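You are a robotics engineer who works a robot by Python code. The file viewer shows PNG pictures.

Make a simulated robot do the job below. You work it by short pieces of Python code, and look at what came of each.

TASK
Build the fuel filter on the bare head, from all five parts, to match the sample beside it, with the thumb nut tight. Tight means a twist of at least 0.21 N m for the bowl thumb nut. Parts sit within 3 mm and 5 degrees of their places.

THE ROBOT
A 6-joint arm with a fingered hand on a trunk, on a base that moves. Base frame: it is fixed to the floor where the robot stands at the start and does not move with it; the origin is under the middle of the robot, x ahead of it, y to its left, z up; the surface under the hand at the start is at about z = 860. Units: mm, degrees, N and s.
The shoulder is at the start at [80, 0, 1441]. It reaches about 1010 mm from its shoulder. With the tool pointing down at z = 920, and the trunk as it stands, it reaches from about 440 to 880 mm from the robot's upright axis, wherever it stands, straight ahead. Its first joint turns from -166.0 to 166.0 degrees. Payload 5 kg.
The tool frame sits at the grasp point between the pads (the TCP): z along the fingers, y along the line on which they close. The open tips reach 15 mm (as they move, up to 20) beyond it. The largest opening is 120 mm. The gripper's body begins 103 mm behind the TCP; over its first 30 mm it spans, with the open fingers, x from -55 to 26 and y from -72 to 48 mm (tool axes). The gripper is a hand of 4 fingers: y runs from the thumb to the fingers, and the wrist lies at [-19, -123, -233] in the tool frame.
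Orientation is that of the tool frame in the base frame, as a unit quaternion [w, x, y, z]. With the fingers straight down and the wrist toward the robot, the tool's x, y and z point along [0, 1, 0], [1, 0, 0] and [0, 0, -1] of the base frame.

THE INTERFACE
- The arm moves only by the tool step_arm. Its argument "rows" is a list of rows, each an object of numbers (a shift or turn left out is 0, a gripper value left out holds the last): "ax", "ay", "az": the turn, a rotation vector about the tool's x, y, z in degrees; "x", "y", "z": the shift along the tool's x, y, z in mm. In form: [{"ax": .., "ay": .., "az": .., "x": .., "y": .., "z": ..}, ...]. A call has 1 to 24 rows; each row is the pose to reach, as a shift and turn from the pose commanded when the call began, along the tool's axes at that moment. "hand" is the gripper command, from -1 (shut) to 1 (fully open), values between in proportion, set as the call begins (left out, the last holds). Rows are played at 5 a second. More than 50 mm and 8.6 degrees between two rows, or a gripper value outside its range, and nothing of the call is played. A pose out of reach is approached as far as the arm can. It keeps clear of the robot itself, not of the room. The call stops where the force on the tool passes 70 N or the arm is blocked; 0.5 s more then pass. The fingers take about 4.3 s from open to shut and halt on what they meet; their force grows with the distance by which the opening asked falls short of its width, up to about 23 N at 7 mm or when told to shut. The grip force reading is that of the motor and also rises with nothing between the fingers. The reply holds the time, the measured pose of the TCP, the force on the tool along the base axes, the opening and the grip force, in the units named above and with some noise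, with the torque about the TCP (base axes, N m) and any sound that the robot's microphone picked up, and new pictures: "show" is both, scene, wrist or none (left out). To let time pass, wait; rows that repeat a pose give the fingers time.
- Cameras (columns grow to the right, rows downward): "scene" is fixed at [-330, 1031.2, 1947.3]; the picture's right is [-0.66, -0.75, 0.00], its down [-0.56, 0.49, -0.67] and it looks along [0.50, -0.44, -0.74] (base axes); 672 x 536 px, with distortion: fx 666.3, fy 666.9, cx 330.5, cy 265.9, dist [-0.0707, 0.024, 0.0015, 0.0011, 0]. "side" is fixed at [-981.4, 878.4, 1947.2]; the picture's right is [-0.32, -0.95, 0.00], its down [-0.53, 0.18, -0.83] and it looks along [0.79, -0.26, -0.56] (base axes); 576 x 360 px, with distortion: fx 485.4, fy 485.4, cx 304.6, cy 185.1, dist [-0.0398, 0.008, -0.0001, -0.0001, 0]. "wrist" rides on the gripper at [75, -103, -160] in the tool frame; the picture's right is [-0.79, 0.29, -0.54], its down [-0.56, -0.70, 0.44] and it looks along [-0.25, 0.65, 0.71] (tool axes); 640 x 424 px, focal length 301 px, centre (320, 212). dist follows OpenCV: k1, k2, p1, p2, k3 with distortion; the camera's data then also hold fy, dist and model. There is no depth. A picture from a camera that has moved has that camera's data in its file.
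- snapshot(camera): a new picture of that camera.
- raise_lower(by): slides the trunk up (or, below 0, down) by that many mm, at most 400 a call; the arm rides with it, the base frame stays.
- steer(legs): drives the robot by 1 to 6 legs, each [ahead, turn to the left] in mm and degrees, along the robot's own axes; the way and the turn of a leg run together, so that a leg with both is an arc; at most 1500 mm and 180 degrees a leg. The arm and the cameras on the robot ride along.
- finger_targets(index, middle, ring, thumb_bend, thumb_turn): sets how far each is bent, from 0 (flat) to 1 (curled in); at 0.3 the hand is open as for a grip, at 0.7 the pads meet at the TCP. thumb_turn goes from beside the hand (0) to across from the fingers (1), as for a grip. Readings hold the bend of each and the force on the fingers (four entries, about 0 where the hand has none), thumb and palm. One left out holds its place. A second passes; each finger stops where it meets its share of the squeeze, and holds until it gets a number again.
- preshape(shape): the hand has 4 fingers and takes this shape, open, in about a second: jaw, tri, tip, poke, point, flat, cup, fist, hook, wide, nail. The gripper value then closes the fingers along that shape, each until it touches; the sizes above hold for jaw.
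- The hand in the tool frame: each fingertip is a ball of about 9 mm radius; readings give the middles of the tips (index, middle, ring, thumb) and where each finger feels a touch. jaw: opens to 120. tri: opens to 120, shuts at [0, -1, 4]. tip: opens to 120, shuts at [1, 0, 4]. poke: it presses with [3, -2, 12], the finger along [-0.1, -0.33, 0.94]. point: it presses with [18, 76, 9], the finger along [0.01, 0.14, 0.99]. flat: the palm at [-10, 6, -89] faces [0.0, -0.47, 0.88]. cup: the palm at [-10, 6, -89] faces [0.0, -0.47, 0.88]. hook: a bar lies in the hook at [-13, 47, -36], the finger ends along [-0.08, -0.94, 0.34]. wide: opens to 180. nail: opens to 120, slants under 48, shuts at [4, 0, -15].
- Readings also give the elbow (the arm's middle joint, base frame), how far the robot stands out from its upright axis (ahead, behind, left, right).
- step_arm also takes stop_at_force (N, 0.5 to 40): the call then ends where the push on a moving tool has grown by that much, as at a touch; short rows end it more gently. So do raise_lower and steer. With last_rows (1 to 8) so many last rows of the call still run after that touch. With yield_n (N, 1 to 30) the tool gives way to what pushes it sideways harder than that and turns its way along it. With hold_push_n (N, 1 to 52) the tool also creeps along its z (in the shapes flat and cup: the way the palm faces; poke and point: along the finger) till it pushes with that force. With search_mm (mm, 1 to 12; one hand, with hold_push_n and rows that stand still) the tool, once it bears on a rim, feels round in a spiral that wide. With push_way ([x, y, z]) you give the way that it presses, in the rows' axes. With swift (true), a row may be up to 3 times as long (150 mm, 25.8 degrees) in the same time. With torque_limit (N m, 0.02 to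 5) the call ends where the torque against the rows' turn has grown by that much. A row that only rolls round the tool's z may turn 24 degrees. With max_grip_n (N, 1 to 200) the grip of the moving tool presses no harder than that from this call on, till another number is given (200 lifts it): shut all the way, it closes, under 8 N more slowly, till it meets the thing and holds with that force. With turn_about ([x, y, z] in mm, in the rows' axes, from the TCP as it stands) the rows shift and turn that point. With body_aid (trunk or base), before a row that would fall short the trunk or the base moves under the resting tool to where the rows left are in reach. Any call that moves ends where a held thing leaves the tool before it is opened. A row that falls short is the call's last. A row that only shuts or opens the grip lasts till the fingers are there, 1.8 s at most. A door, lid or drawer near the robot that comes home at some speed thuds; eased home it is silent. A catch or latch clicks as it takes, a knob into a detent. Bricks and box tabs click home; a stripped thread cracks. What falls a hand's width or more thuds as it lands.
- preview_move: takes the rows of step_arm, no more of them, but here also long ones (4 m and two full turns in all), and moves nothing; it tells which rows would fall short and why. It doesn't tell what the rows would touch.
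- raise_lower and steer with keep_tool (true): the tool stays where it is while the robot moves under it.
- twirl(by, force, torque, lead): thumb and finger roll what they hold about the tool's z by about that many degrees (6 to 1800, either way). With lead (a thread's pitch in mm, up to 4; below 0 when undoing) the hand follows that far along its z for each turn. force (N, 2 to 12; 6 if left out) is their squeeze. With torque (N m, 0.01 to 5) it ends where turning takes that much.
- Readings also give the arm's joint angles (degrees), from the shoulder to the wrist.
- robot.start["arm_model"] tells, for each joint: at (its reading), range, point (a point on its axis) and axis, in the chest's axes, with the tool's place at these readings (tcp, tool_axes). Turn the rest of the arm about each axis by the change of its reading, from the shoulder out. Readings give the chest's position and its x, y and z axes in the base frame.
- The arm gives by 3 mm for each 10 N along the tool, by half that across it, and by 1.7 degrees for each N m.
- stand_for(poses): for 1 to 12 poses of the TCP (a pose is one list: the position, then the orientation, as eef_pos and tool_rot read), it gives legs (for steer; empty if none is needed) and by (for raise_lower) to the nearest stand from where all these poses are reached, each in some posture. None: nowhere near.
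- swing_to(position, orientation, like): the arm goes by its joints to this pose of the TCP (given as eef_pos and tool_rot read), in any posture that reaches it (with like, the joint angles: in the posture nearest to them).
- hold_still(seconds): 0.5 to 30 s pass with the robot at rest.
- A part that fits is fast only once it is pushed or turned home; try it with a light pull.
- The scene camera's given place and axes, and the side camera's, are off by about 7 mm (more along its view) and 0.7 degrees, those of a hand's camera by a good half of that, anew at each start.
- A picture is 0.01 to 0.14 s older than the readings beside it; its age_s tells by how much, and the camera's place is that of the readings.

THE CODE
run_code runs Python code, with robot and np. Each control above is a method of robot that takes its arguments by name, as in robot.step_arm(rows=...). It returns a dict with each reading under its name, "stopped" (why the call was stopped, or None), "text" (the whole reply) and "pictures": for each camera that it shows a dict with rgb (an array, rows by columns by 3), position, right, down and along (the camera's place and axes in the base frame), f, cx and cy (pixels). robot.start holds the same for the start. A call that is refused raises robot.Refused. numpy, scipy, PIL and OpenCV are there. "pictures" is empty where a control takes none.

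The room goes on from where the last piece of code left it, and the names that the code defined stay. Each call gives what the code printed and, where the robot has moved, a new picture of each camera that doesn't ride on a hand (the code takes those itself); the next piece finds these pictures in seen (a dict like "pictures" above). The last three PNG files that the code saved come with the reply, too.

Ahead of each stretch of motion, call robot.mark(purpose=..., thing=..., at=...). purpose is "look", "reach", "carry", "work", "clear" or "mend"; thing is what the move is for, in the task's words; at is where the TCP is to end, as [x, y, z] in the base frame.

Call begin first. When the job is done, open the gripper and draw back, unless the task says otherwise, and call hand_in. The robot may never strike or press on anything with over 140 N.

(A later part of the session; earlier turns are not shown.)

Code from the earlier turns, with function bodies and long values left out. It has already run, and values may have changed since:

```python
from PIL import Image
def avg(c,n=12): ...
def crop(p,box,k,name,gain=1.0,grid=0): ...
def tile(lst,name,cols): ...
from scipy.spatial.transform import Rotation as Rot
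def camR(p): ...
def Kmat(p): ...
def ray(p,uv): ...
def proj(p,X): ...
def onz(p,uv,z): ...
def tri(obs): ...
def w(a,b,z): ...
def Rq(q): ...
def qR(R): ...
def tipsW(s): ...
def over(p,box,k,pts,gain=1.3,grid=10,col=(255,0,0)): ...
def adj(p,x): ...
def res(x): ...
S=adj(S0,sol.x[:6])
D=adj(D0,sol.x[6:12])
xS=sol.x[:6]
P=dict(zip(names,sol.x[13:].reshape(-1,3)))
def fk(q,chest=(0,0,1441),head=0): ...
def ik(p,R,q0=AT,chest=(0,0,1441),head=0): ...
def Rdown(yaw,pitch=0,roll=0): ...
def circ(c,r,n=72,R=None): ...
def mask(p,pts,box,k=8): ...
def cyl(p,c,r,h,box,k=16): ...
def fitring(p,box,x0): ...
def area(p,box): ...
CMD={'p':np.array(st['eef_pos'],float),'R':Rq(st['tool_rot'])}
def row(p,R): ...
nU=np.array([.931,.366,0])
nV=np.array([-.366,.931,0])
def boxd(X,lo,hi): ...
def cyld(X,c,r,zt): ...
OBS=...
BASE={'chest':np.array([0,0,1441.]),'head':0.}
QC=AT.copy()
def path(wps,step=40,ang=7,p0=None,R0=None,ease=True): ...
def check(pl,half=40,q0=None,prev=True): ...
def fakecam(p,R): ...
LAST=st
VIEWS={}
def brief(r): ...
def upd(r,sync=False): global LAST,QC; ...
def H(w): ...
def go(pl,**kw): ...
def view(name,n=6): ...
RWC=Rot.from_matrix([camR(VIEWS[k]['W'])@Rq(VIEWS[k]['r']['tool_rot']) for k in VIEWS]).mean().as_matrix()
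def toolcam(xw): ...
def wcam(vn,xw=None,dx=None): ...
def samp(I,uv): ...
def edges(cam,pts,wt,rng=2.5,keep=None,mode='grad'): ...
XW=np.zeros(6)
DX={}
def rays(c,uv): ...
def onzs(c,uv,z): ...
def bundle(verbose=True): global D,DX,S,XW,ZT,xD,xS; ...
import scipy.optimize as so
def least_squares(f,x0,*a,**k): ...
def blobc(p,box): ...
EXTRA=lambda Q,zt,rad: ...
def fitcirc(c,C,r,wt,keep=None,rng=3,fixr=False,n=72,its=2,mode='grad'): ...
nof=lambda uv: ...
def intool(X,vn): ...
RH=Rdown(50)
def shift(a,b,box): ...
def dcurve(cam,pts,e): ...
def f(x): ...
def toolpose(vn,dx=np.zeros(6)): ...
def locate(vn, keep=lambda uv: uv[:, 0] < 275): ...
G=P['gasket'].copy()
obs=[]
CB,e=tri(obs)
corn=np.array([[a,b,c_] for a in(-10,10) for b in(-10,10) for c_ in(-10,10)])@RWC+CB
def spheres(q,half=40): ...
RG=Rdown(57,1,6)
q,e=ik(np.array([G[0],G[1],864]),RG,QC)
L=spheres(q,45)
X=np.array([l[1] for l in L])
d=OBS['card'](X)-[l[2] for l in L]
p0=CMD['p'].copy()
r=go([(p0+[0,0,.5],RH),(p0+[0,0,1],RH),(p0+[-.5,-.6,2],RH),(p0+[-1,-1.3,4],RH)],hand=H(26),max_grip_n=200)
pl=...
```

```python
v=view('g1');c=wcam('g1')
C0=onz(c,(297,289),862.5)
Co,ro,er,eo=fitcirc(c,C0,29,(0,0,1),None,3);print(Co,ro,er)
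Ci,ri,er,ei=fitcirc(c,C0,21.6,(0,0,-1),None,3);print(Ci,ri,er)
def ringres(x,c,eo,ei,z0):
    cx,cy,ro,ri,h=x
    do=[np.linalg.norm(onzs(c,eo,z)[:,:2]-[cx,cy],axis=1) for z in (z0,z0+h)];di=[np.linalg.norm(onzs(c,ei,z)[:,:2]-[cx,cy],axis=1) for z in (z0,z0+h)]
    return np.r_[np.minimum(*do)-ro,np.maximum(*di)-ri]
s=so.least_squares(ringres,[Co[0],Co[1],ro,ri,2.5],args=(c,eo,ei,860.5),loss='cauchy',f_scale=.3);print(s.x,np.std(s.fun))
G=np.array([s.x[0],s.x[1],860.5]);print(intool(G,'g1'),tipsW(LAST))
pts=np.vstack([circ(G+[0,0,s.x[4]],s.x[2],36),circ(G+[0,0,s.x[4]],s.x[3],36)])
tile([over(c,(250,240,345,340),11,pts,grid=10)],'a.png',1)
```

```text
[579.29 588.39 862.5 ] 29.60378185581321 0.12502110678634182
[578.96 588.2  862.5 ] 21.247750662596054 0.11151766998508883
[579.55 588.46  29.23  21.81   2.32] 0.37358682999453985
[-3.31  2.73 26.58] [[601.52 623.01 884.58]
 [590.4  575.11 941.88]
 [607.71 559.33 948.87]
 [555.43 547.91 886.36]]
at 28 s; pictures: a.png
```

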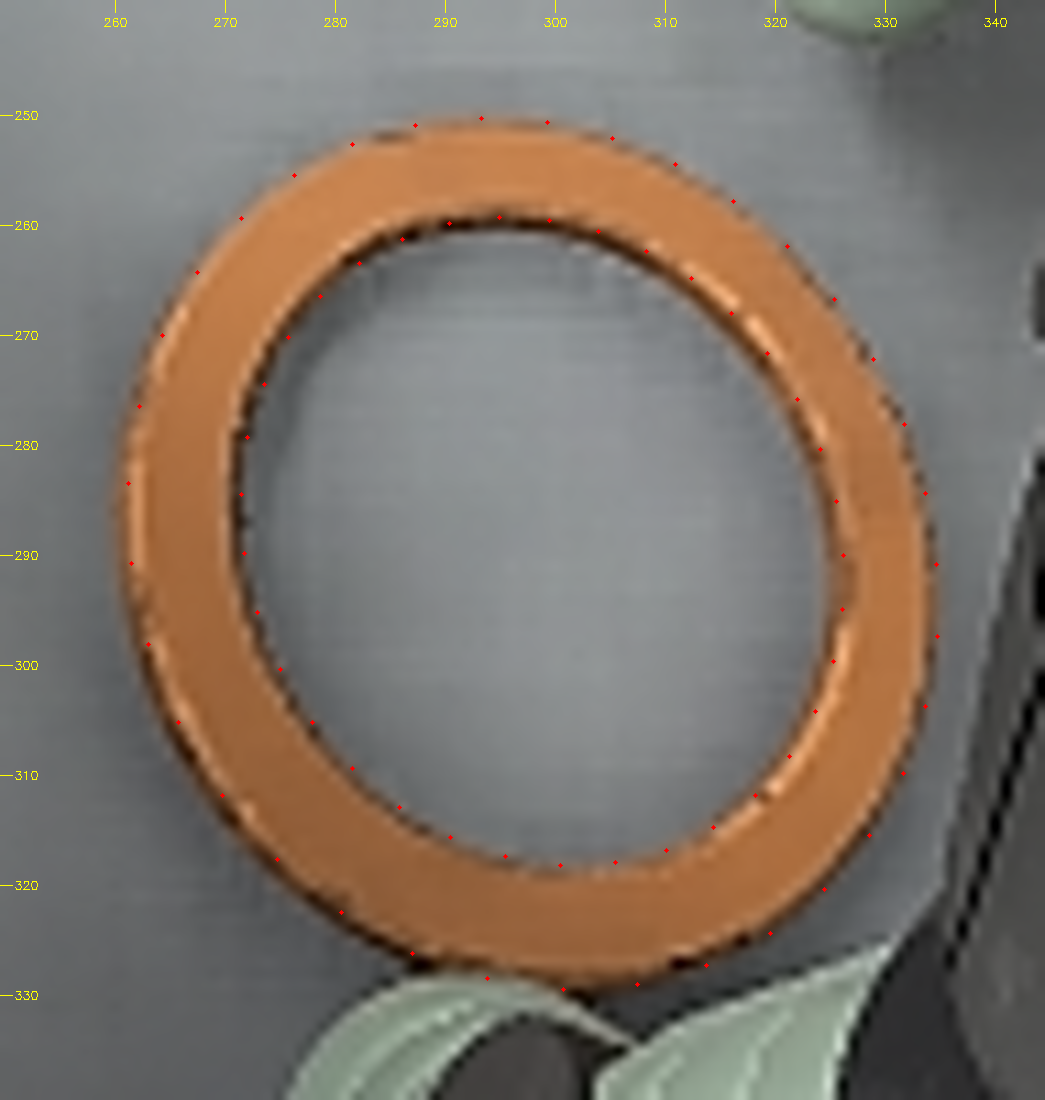

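```python
d=intool(G,'g1');g=CMD['p']+RG@(d-[1.6,-.3,8.5]);print(g)
robot.mark(purpose='reach',thing='ring gasket',at=[g[0],g[1],863])
p0=CMD['p'].copy()
r=go([(p0+(g-p0)*np.array([a,a,b]),RG) for a,b in ((.5,.3),(.9,.65),(1,.9),(1,1))],hand=H(57))
v=view('g2');c=wcam('g2')
def fitring2(c,G,z0=860.5,keep=None):
    keep=keep or (lambda uv:(np.abs((uv-proj(c,tipsW(LAST)[0])[0])@[.9,.43])>15)&(np.linalg.norm(uv-proj(c,tipsW(LAST)[3])[0],axis=1)>25)&((uv[:,0]<300)|(uv[:,1]<305))&(uv[:,0]<342))
    eo=edges(c,circ([G[0],G[1],z0+1.2],29.5,72),(0,0,1),3,keep);ei=edges(c,circ([G[0],G[1],z0+1.2],21.3,72),(0,0,-1),3,keep)
    s=so.least_squares(lambda x:ringres([x[0],x[1],29.23,21.81,2.32],c,eo,ei,z0),G[:2],loss='cauchy',f_scale=.3);print('fit',s.x,np.median(np.abs(s.fun)),len(s.fun))
    return np.array([s.x[0],s.x[1],z0])
G2=fitring2(c,G);print(intool(G2,'g2'))
pts=np.vstack([tipsW(LAST),circ(G2+[0,0,2.3],29.2,36),circ(G2+[0,0,2.3],21.8,36)])
tile([over(c,(245,205,365,350),6,pts,grid=10),over(adj(v['S'],xS),(180,235,255,295),11,pts[:4])],'a.png',2)
```

```text
[580.22 588.28 869.45]
meas-cmd [-0.12 -1.38 -1.45] [-0.23 -0.13 -0.21]
{'stopped': None, 'time_s': 28.7, 'eef_pos': [580.1, 586.9, 868.0], 'force': [-0.1, 0.7, -0.2], 'torque': [0.0, -0.01, 0.02], 'grip_width': 57.3, 'gripper_force': 0.0, 'finger forces': [0.0, 0.0, 0.1, 0.0, 0.0, 0.0], 'fingertips': [[0.5, 38.3, -7.1], [-10.5, -3.4, -55.3], [-33.2, -7.7, -65.2], [0.3, -39.1, -9.1]], 'joint angles': [-44.6, 50.1, 0.0, 28.1, 16.9, -44.8, -18.8], 'chest position': [0.7, -0.2, 1440.2]}
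EXTRA {"joints allow a turn about the tool's z of": [40.0, 0.0]}
fit [578.66 587.21] 0.11008281507233875 75
[ 0.41 -0.62  8.31]
at 29 s; pictures: scene, side, a.png
```

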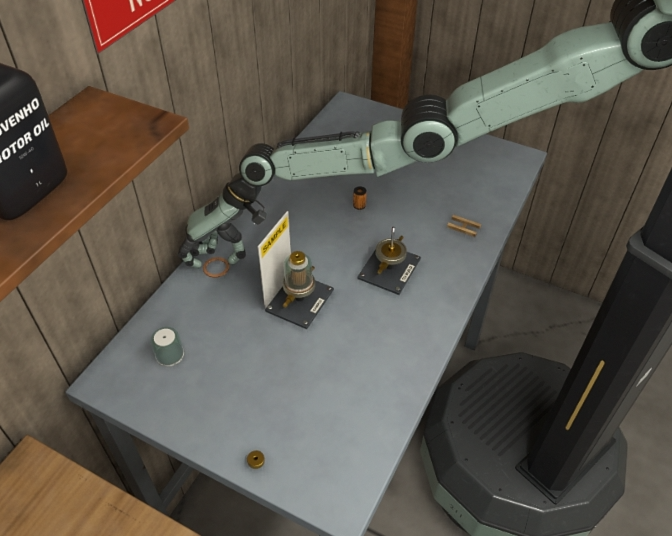

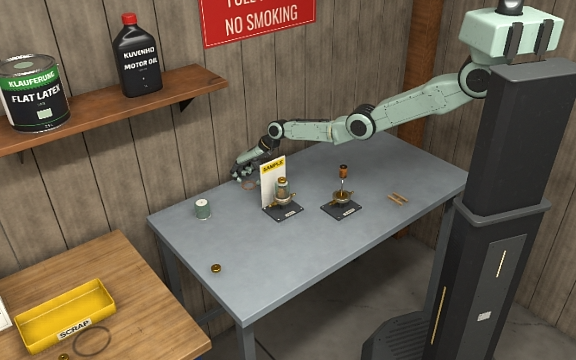

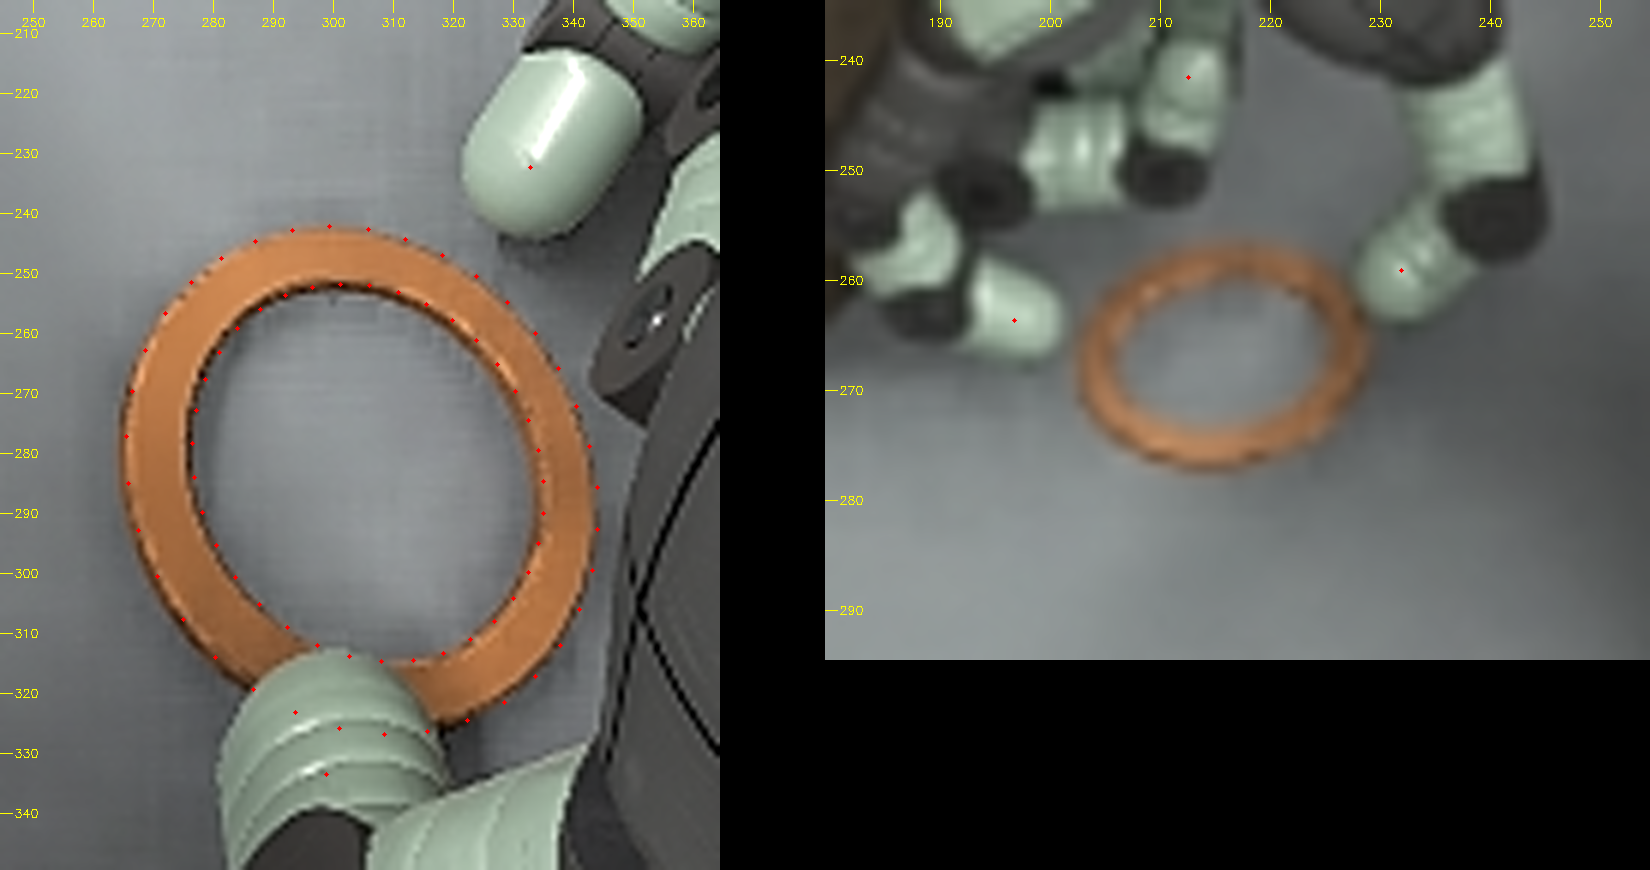

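```python
RG=Rdown(57,-.7,6);p0=CMD['p'].copy();g=p0-RG[:,0]*[.5,.5,0]
r=go([(g+[0,0,-1.5],Rdown(57,.2,6))]+[(g+[0,0,-z],RG) for z in (3,4.5,6,7.5,9,10.5,12)],hand=H(54),stop_at_force=3)
if r['stopped']: CMD['p'][2]=r['eef_pos'][2]
v=view('g3');c=wcam('g3')
G3=fitring2(c,G2);print(intool(G3,'g3'))
pts=np.vstack([tipsW(LAST),circ(G3+[0,0,2.3],29.2,36),circ(G3+[0,0,2.3],21.8,36)])
tile([over(c,(245,205,365,350),6,pts,grid=10),over(adj(v['S'],xS),(180,235,255,295),11,pts[:4])],'a.png',2)
```

```text
meas-cmd [-0.44 -1.91  3.15] [-0.2   0.01 -0.01]
{'stopped': "stopped in row 8: the force on the tool changed by as much as was asked; the commanded pose now lies on the row's line, as far along as the tool got", 'time_s': 30.8, 'eef_pos': [580.2, 586.1, 860.6], 'force': [0.1, 0.3, 0.5], 'torque': [0.01, -0.01, 0.03], 'grip_width': 54.0, 'gripper_force': 0.0, 'finger forces': [0.0, 0.1, 0.1, 0.0, 0.5, 0.0], 'fingertips': [[0.9, 35.6, -9.5], [-10.5, -3.4, -55.3], [-33.2, -7.9, -66.2], [1.1, -36.9, -11.8]], 'joint angles': [-44.4, 49.2, 0.0, 27.7, 18.4, -42.3, -20.3], 'chest position': [0.4, -0.6, 1440.1]}
EXTRA {'touch': [None, None, None, [-3.3, -31.8, 0.2]], "joints allow a turn about the tool's z of": [50.0, 0.0], 'stopped in row 8': "the force on the tool changed by as much as was asked; the commanded pose now lies on the row's line, as far along as the tool got"}
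fit [579.34 587.58] 0.12157794255029941 73
[ 1.32 -0.13  0.7 ]
at 31 s; pictures: scene, side, a.png
```

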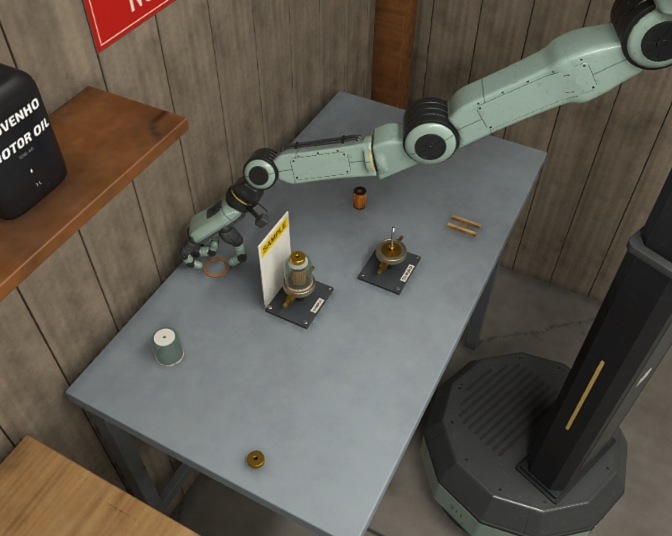

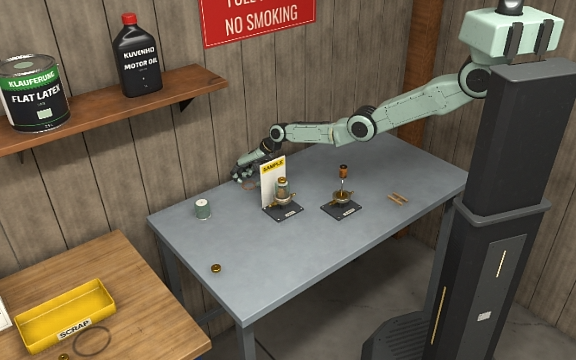

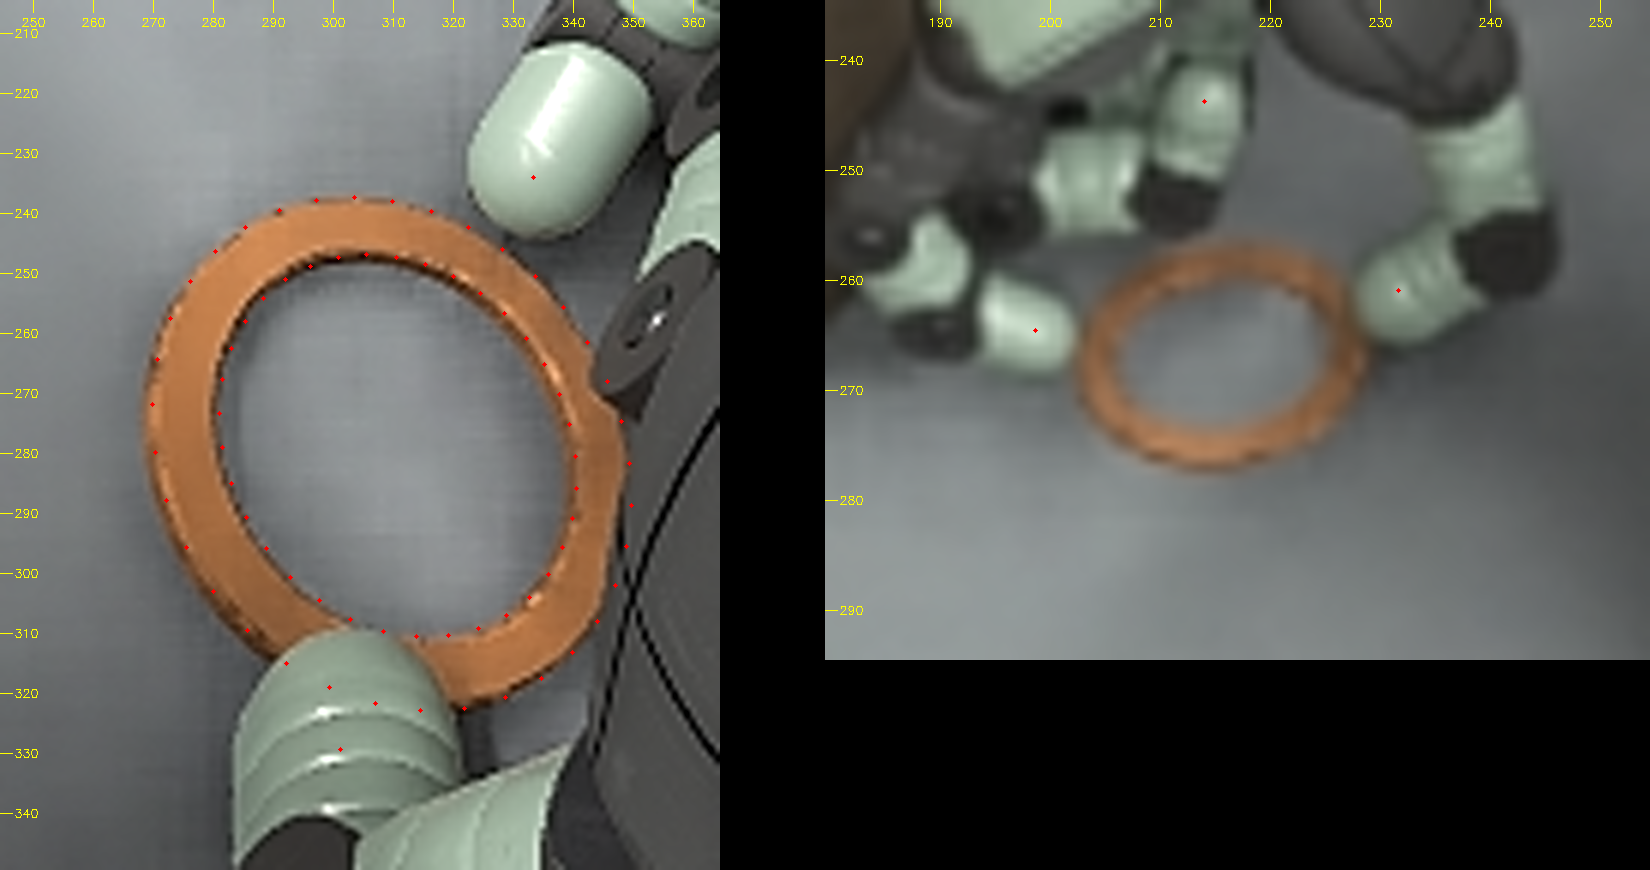

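```python
g=CMD['p'].copy()
r=go([(g+[0,0,-z],RG) for z in (2.3,4,4.4)],hand=H(50.5))
v=view('g4');c=wcam('g4')
G4=fitring2(c,G3);print(intool(G4,'g4'))
pts=np.vstack([tipsW(LAST),circ(G4+[0,0,2.3],29.2,36),circ(G4+[0,0,2.3],21.8,36)])
tile([over(c,(245,205,365,350),6,pts,grid=10),over(adj(v['S'],xS),(180,235,255,295),11,pts[:4])],'a.png',2)
```

```text
meas-cmd [-0.84 -1.61  1.  ] [-0.21  0.01 -0.12]
{'stopped': None, 'time_s': 31.8, 'eef_pos': [579.8, 586.4, 857.2], 'force': [-0.4, 0.3, 2.4], 'torque': [0.0, 0.0, -0.06], 'grip_width': 51.1, 'gripper_force': 4.1, 'finger forces': [3.7, 0.1, 0.0, 0.1, 5.3, 0.0], 'fingertips': [[2.3, 32.1, -12.4], [-11.5, -3.7, -59.0], [-32.9, -8.2, -67.6], [2.1, -33.4, -13.3]], 'joint angles': [-44.4, 49.8, 0.0, 25.9, 18.8, -41.1, -20.8], 'chest position': [-1.0, -0.5, 1439.3]}
EXTRA {'touch': [[-0.9, 27.2, -4.2], None, None, [-0.7, -27.7, -3.3]], "joints allow a turn about the tool's z of": [40.0, 0.0]}
fit [578.97 587.26] 0.2295011127641331 67
[ 1.51  0.33 -2.77]
at 32 s; pictures: scene, side, a.png
```

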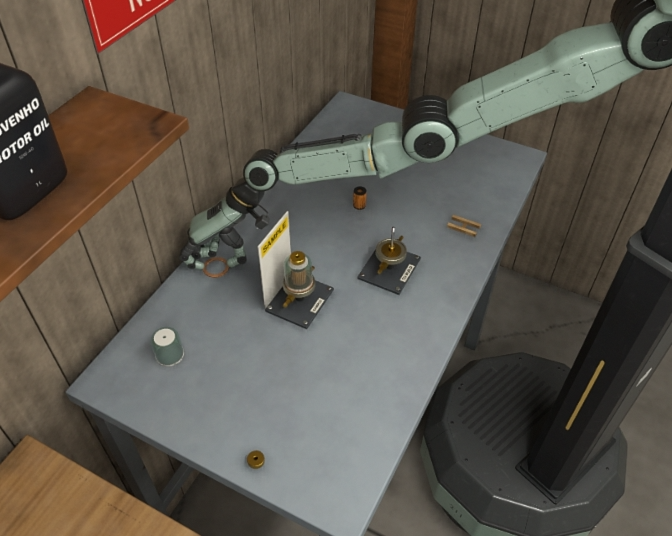

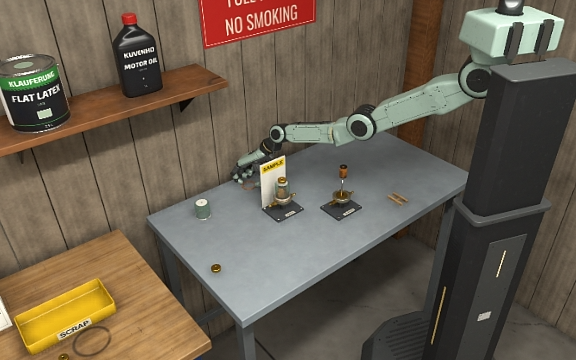

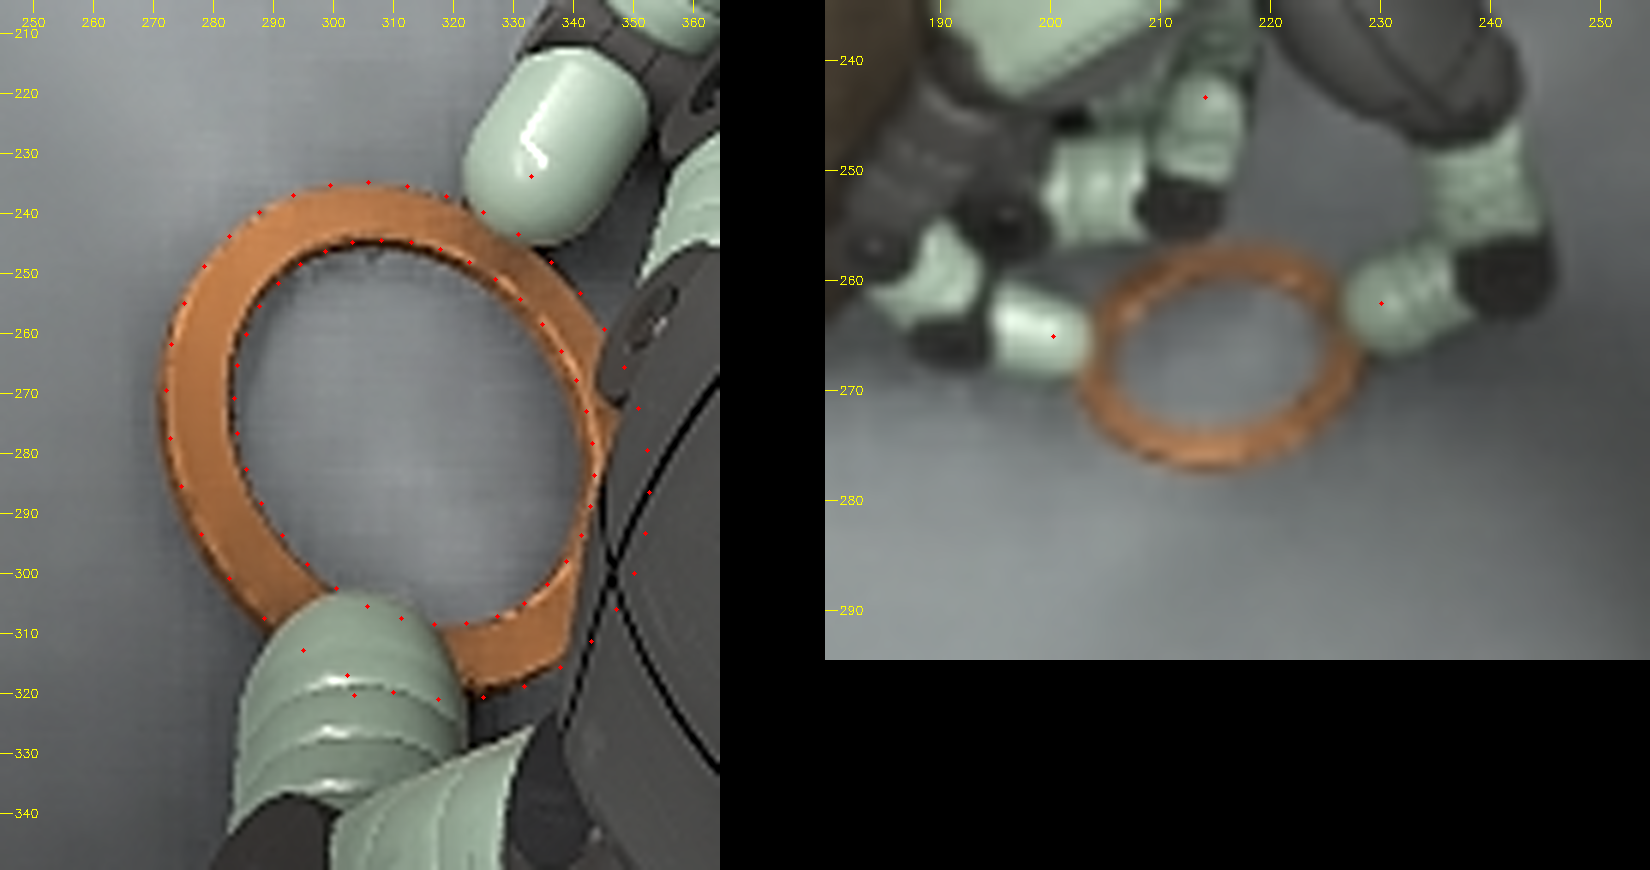

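```python
g=CMD['p'].copy()
robot.mark(purpose='carry',thing='ring gasket',at=[P['floor'][0],P['floor'][1],918])
r=go([(g+[0,0,z],RG) for z in (0,1,4,10,18,26)],hand=-1,max_grip_n=6)
v=view('g5');c=wcam('g5');p,Rm=toolpose('g5');C=p+Rm@intool(G4,'g4')
pts=np.vstack([tipsW(LAST),circ(C+[0,0,2.3],29.2,36),circ(C+[0,0,2.3],21.8,36)])
tile([over(c,(245,205,365,350),6,pts,grid=10),over(adj(v['S'],xS),(180,225,255,295),11,pts[:4])],'a.png',2)
```

```text
meas-cmd [ 0.46 -0.21  0.3 ] [-0.1  -0.02 -0.13]
{'stopped': None, 'time_s': 33.3, 'eef_pos': [581.1, 587.8, 882.5], 'force': [0.4, -1.0, -0.2], 'torque': [0.02, 0.03, -0.03], 'grip_width': 50.8, 'gripper_force': 5.7, 'finger forces': [4.0, 0.0, 0.0, 0.0, 3.8, 0.1], 'fingertips': [[1.6, 34.3, -13.0], [-12.0, -3.7, -69.4], [-33.5, -4.6, -77.9], [1.6, -33.6, -13.4]], 'joint angles': [-44.4, 46.7, 0.0, 36.6, 16.5, -48.2, -17.6], 'chest position': [0.6, 0.4, 1440.4]}
EXTRA {'touch': [[-2.6, 28.6, -5.2], None, None, [-1.2, -28.5, -3.6]], "joints allow a turn about the tool's z of": [50.0, -10.0]}
at 33 s; pictures: scene, side, a.png
```

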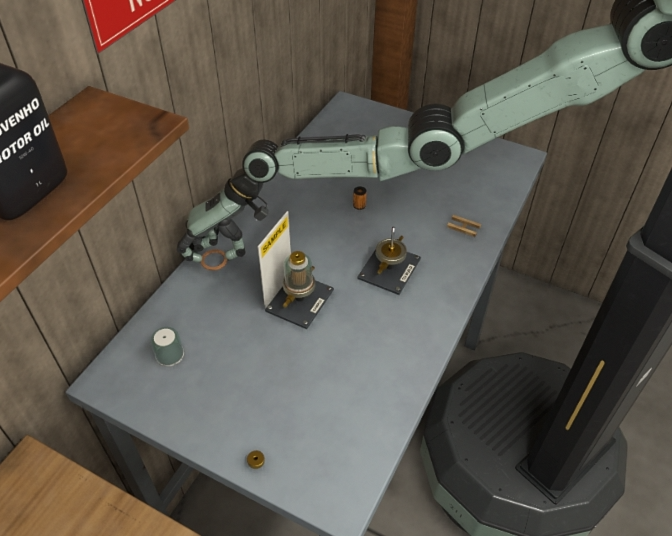

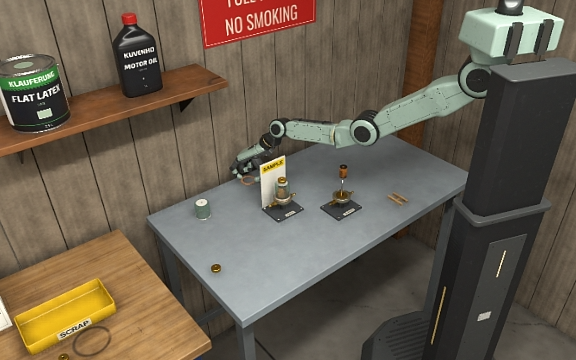

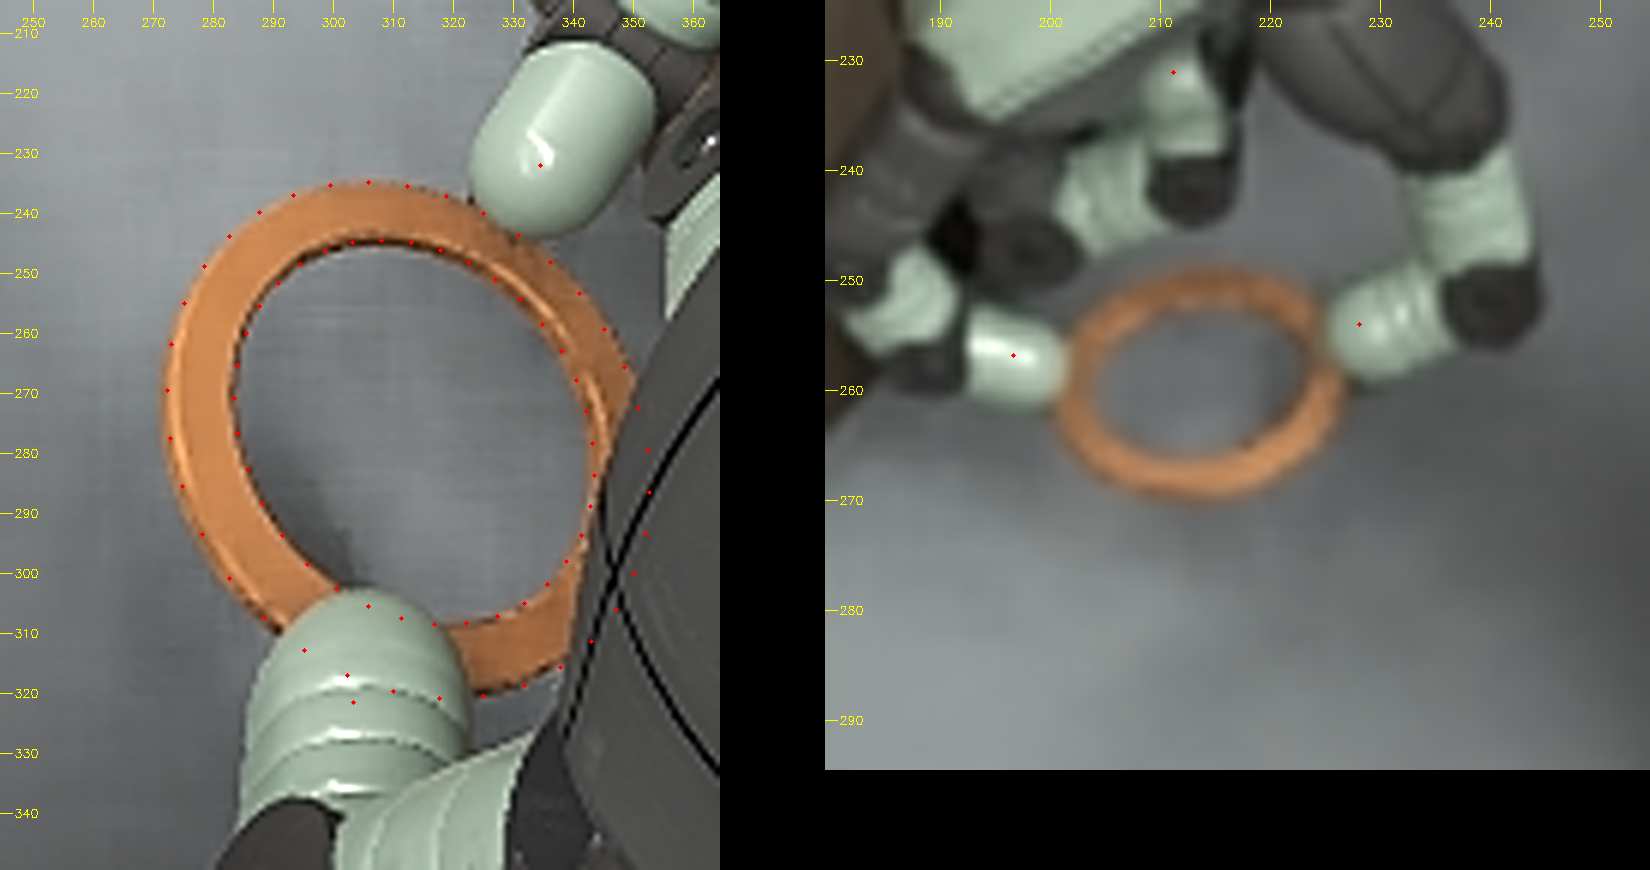

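```python
offg=np.array([1.3,.3,-2.8]);RH2=Rdown(50,-.7,6)
tg=P['floor']-RH2@offg+[1.3,.7,0]
pl=path([((580,586,915),RG),((560,505,975),Rdown(55,-.7,6)),((470,370,1012),Rdown(51,-.7,6)),((tg[0]+25,tg[1]+8,1016),RH2),((tg[0],tg[1],995),RH2),((tg[0],tg[1],960),RH2),(tg+[0,0,13],RH2)],step=27);check(pl,half=35)
r=go(pl)
v=view('g6');c=locate('g6',lambda uv:(uv[:,0]<268)&(uv[:,1]>250));p,Rm=toolpose('g6',DX['g6']);C=p+Rm@offg;print(C-P['floor'])
pts=np.vstack([tipsW(LAST),circ(C+[0,0,2.3],29.2,36),circ(C+[0,0,2.3],21.8,36),circ(P['groove'],29.6,36),P['scr1'],P['scr2'],P['scr3']])
tile([over(c,(235,205,375,350),7,pts,grid=10),over(adj(v['S'],xS),(355,205,430,280),11,pts[:4])],'a.png',2)
```

```text
rows 22 ikerr 0.0 qmin [-44.28 -13.     0.    41.05  10.18 -98.04 -16.58] qmax [-35.22  45.58   0.   138.86  15.92 -51.41  -2.79]
{'card': (27, 'cam', [581.0, 588.0, 896.0]), 'wall': (12, 'hand', [581.0, 588.0, 896.0]), 'stud': (21, 'hand', [328.0, 299.0, 929.0])}
every row is in reach
meas-cmd [-0.22 -0.59 -0.05] [-0.17  0.05  0.24]
{'stopped': None, 'time_s': 38.1, 'eef_pos': [328.1, 298.6, 929.1], 'force': [0.8, -0.8, 0.0], 'torque': [-0.01, -0.01, -0.01], 'grip_width': 50.5, 'gripper_force': 6.0, 'finger forces': [4.5, 0.0, 0.0, 0.0, 4.5, 0.1], 'fingertips': [[1.6, 34.3, -13.0], [-12.0, -3.7, -69.4], [-33.0, -4.8, -77.1], [3.1, -34.1, -15.1]], 'joint angles': [-40.9, -12.8, 0.0, 130.4, 10.5, -81.0, -5.5], 'chest position': [0.9, 0.4, 1440.4]}
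EXTRA {'touch': [[-2.1, 28.9, -4.6], None, None, [-0.4, -27.3, -5.1]], "joints allow a turn about the tool's z of": [70.0, -80.0]}
groove off [2.03 1.47 0.  ] 0.06 9 tool [326.63 297.47 929.54] tool-cmd [-1.69 -1.72  0.39]
[-0.39 -1.01 13.39]
at 38 s; pictures: scene, side, a.png
```

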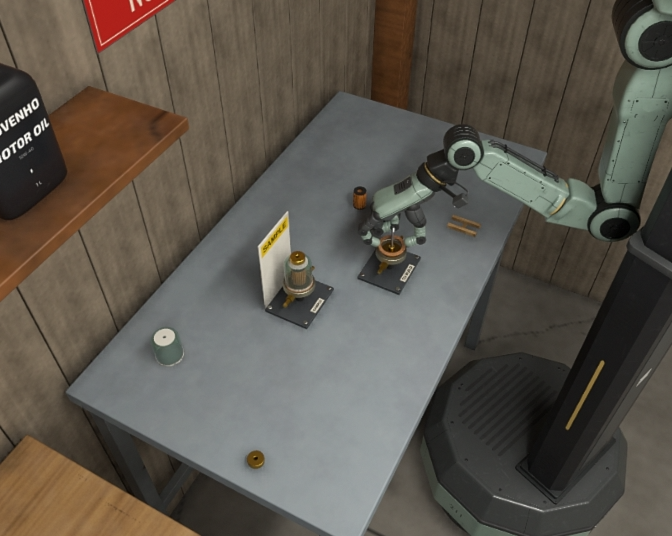

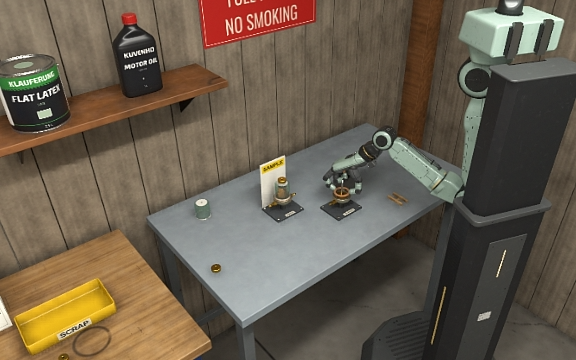

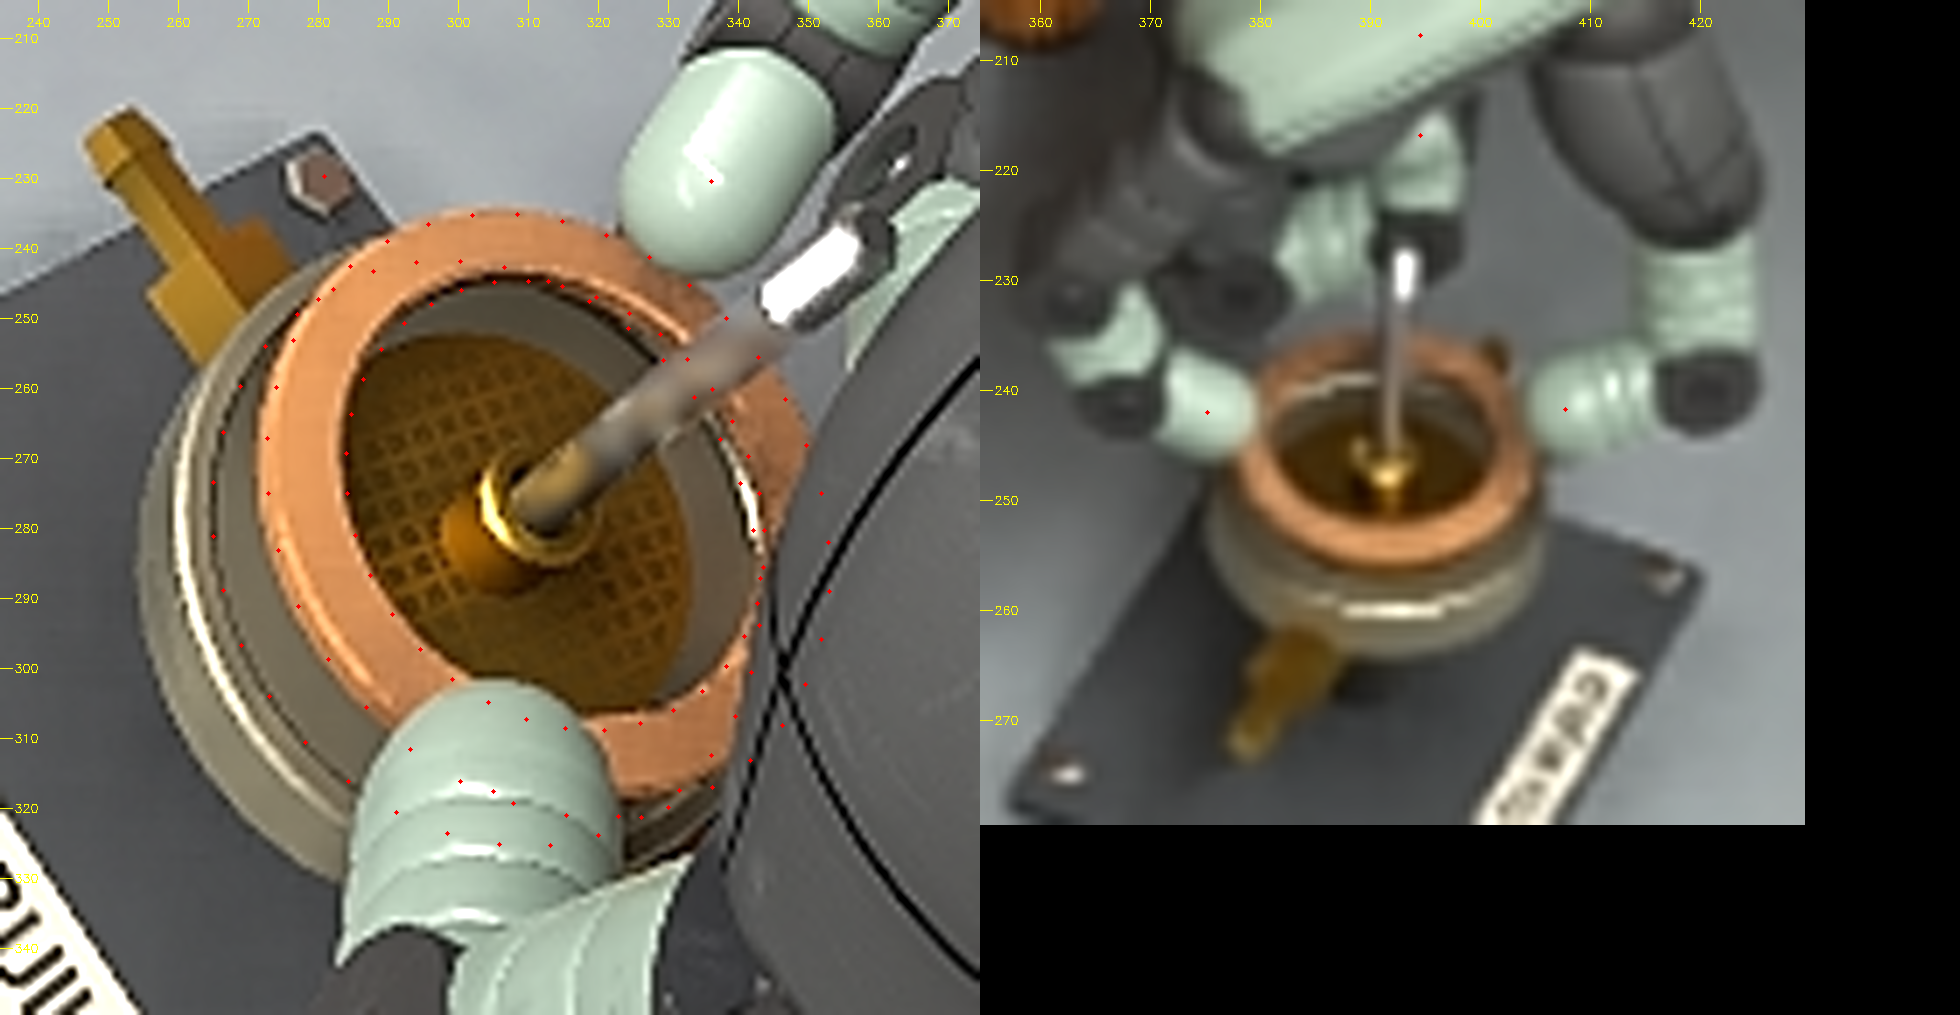

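```python
def planehit(c,e,C,Rt):
    d=np.array([ray(c,uv)[1] for uv in e]) if 'dist' in c else rays(c,e)
    o=(c['position']-C)@Rt;d=d@Rt
    return lambda z:np.linalg.norm((o+d*((z-o[2])/d[:,2])[:,None])[:,:2],axis=1)
def ringpose(vn,C,keepS=lambda uv:(np.abs(uv[:,0]-391.5)<10.5)&(np.abs(uv[:,0]-392)>2.5)):
    c=wcam(vn);Sv=adj(VIEWS[vn]['S'],xS);T=tipsW(VIEWS[vn]['r']);x=np.r_[C,0,0]
    sl=proj(c,[P['floor'],P['stud']]);nn=np.array([sl[1,1]-sl[0,1],sl[0,0]-sl[1,0]]);nn/=np.linalg.norm(nn)
    keep=lambda uv:(np.linalg.norm(uv-proj(c,T[0])[0],axis=1)>16)&(np.linalg.norm(uv-proj(c,T[3])[0],axis=1)>23)&(uv[:,0]<336)&((np.abs((uv-sl[0])@nn)>9)|(uv[:,0]<305))
    for it in range(2):
        Rt=Rot.from_rotvec([x[3],x[4],0],degrees=True).as_matrix();m=x[:3]+[0,0,1.2];wt=np.array([1,0,-1.])
        E=[(cc,edges(cc,circ(m,29.5,90,Rt),-wt,rg,k),edges(cc,circ(m,21.3,90,Rt),wt+[.5,.5,.5],rg,k),sg) for cc,k,rg,sg in ((c,keep,2.5,.25),(Sv,keepS,1.5,.7))]
        def f(x):
            Rt=Rot.from_rotvec([x[3],x[4],0],degrees=True).as_matrix();r=[]
            for cc,eo,ei,sg in E:
                a=planehit(cc,eo,x[:3],Rt);b=planehit(cc,ei,x[:3],Rt)
                r+=[(np.minimum(a(0),a(2.32))-29.23)/sg,(np.maximum(b(0),b(2.32))-21.81)/sg]
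            return np.concatenate(r)
        s=so.least_squares(f,x,loss='cauchy',f_scale=1.5);x=s.x
    print('ring-floor',x[:3]-P['floor'],'tilt',x[3:],'res',np.median(np.abs(s.fun)),'in tool',intool(x[:3],vn))
    Rt=Rot.from_rotvec([x[3],x[4],0],degrees=True).as_matrix()
    pts=np.vstack([circ(x[:3]+[0,0,2.3],29.2,36,Rt),circ(x[:3]+[0,0,2.3],21.8,36,Rt)])
    tile([over(c,(235,205,375,350),7,np.vstack([pts,circ(P['groove'],29.6,36)]),grid=10),over(Sv,(355,205,430,280),11,pts)],'a.png',2)
    return x
Cd,_,er,e=fitcirc(c,P['floor']+[0,0,1],21.6,(-1,0,1),lambda uv:((uv[:,1]<258)&(uv[:,0]>293)&(uv[:,0]<316))|((uv[:,0]>328)&(uv[:,1]>273)&(uv[:,1]<299)),2.5,True);print(Cd-P['floor'],er,len(e))
x=ringpose('g6',C)
```

```text
[ 0.34 -0.02  1.  ] 0.0720754520144915 21
ring-floor [-0.4  -0.31 14.44] tilt [-3.27 -0.8 ] res 0.9484146742654254 in tool [ 1.86  0.84 -3.79]
at 38 s; pictures: a.png
```

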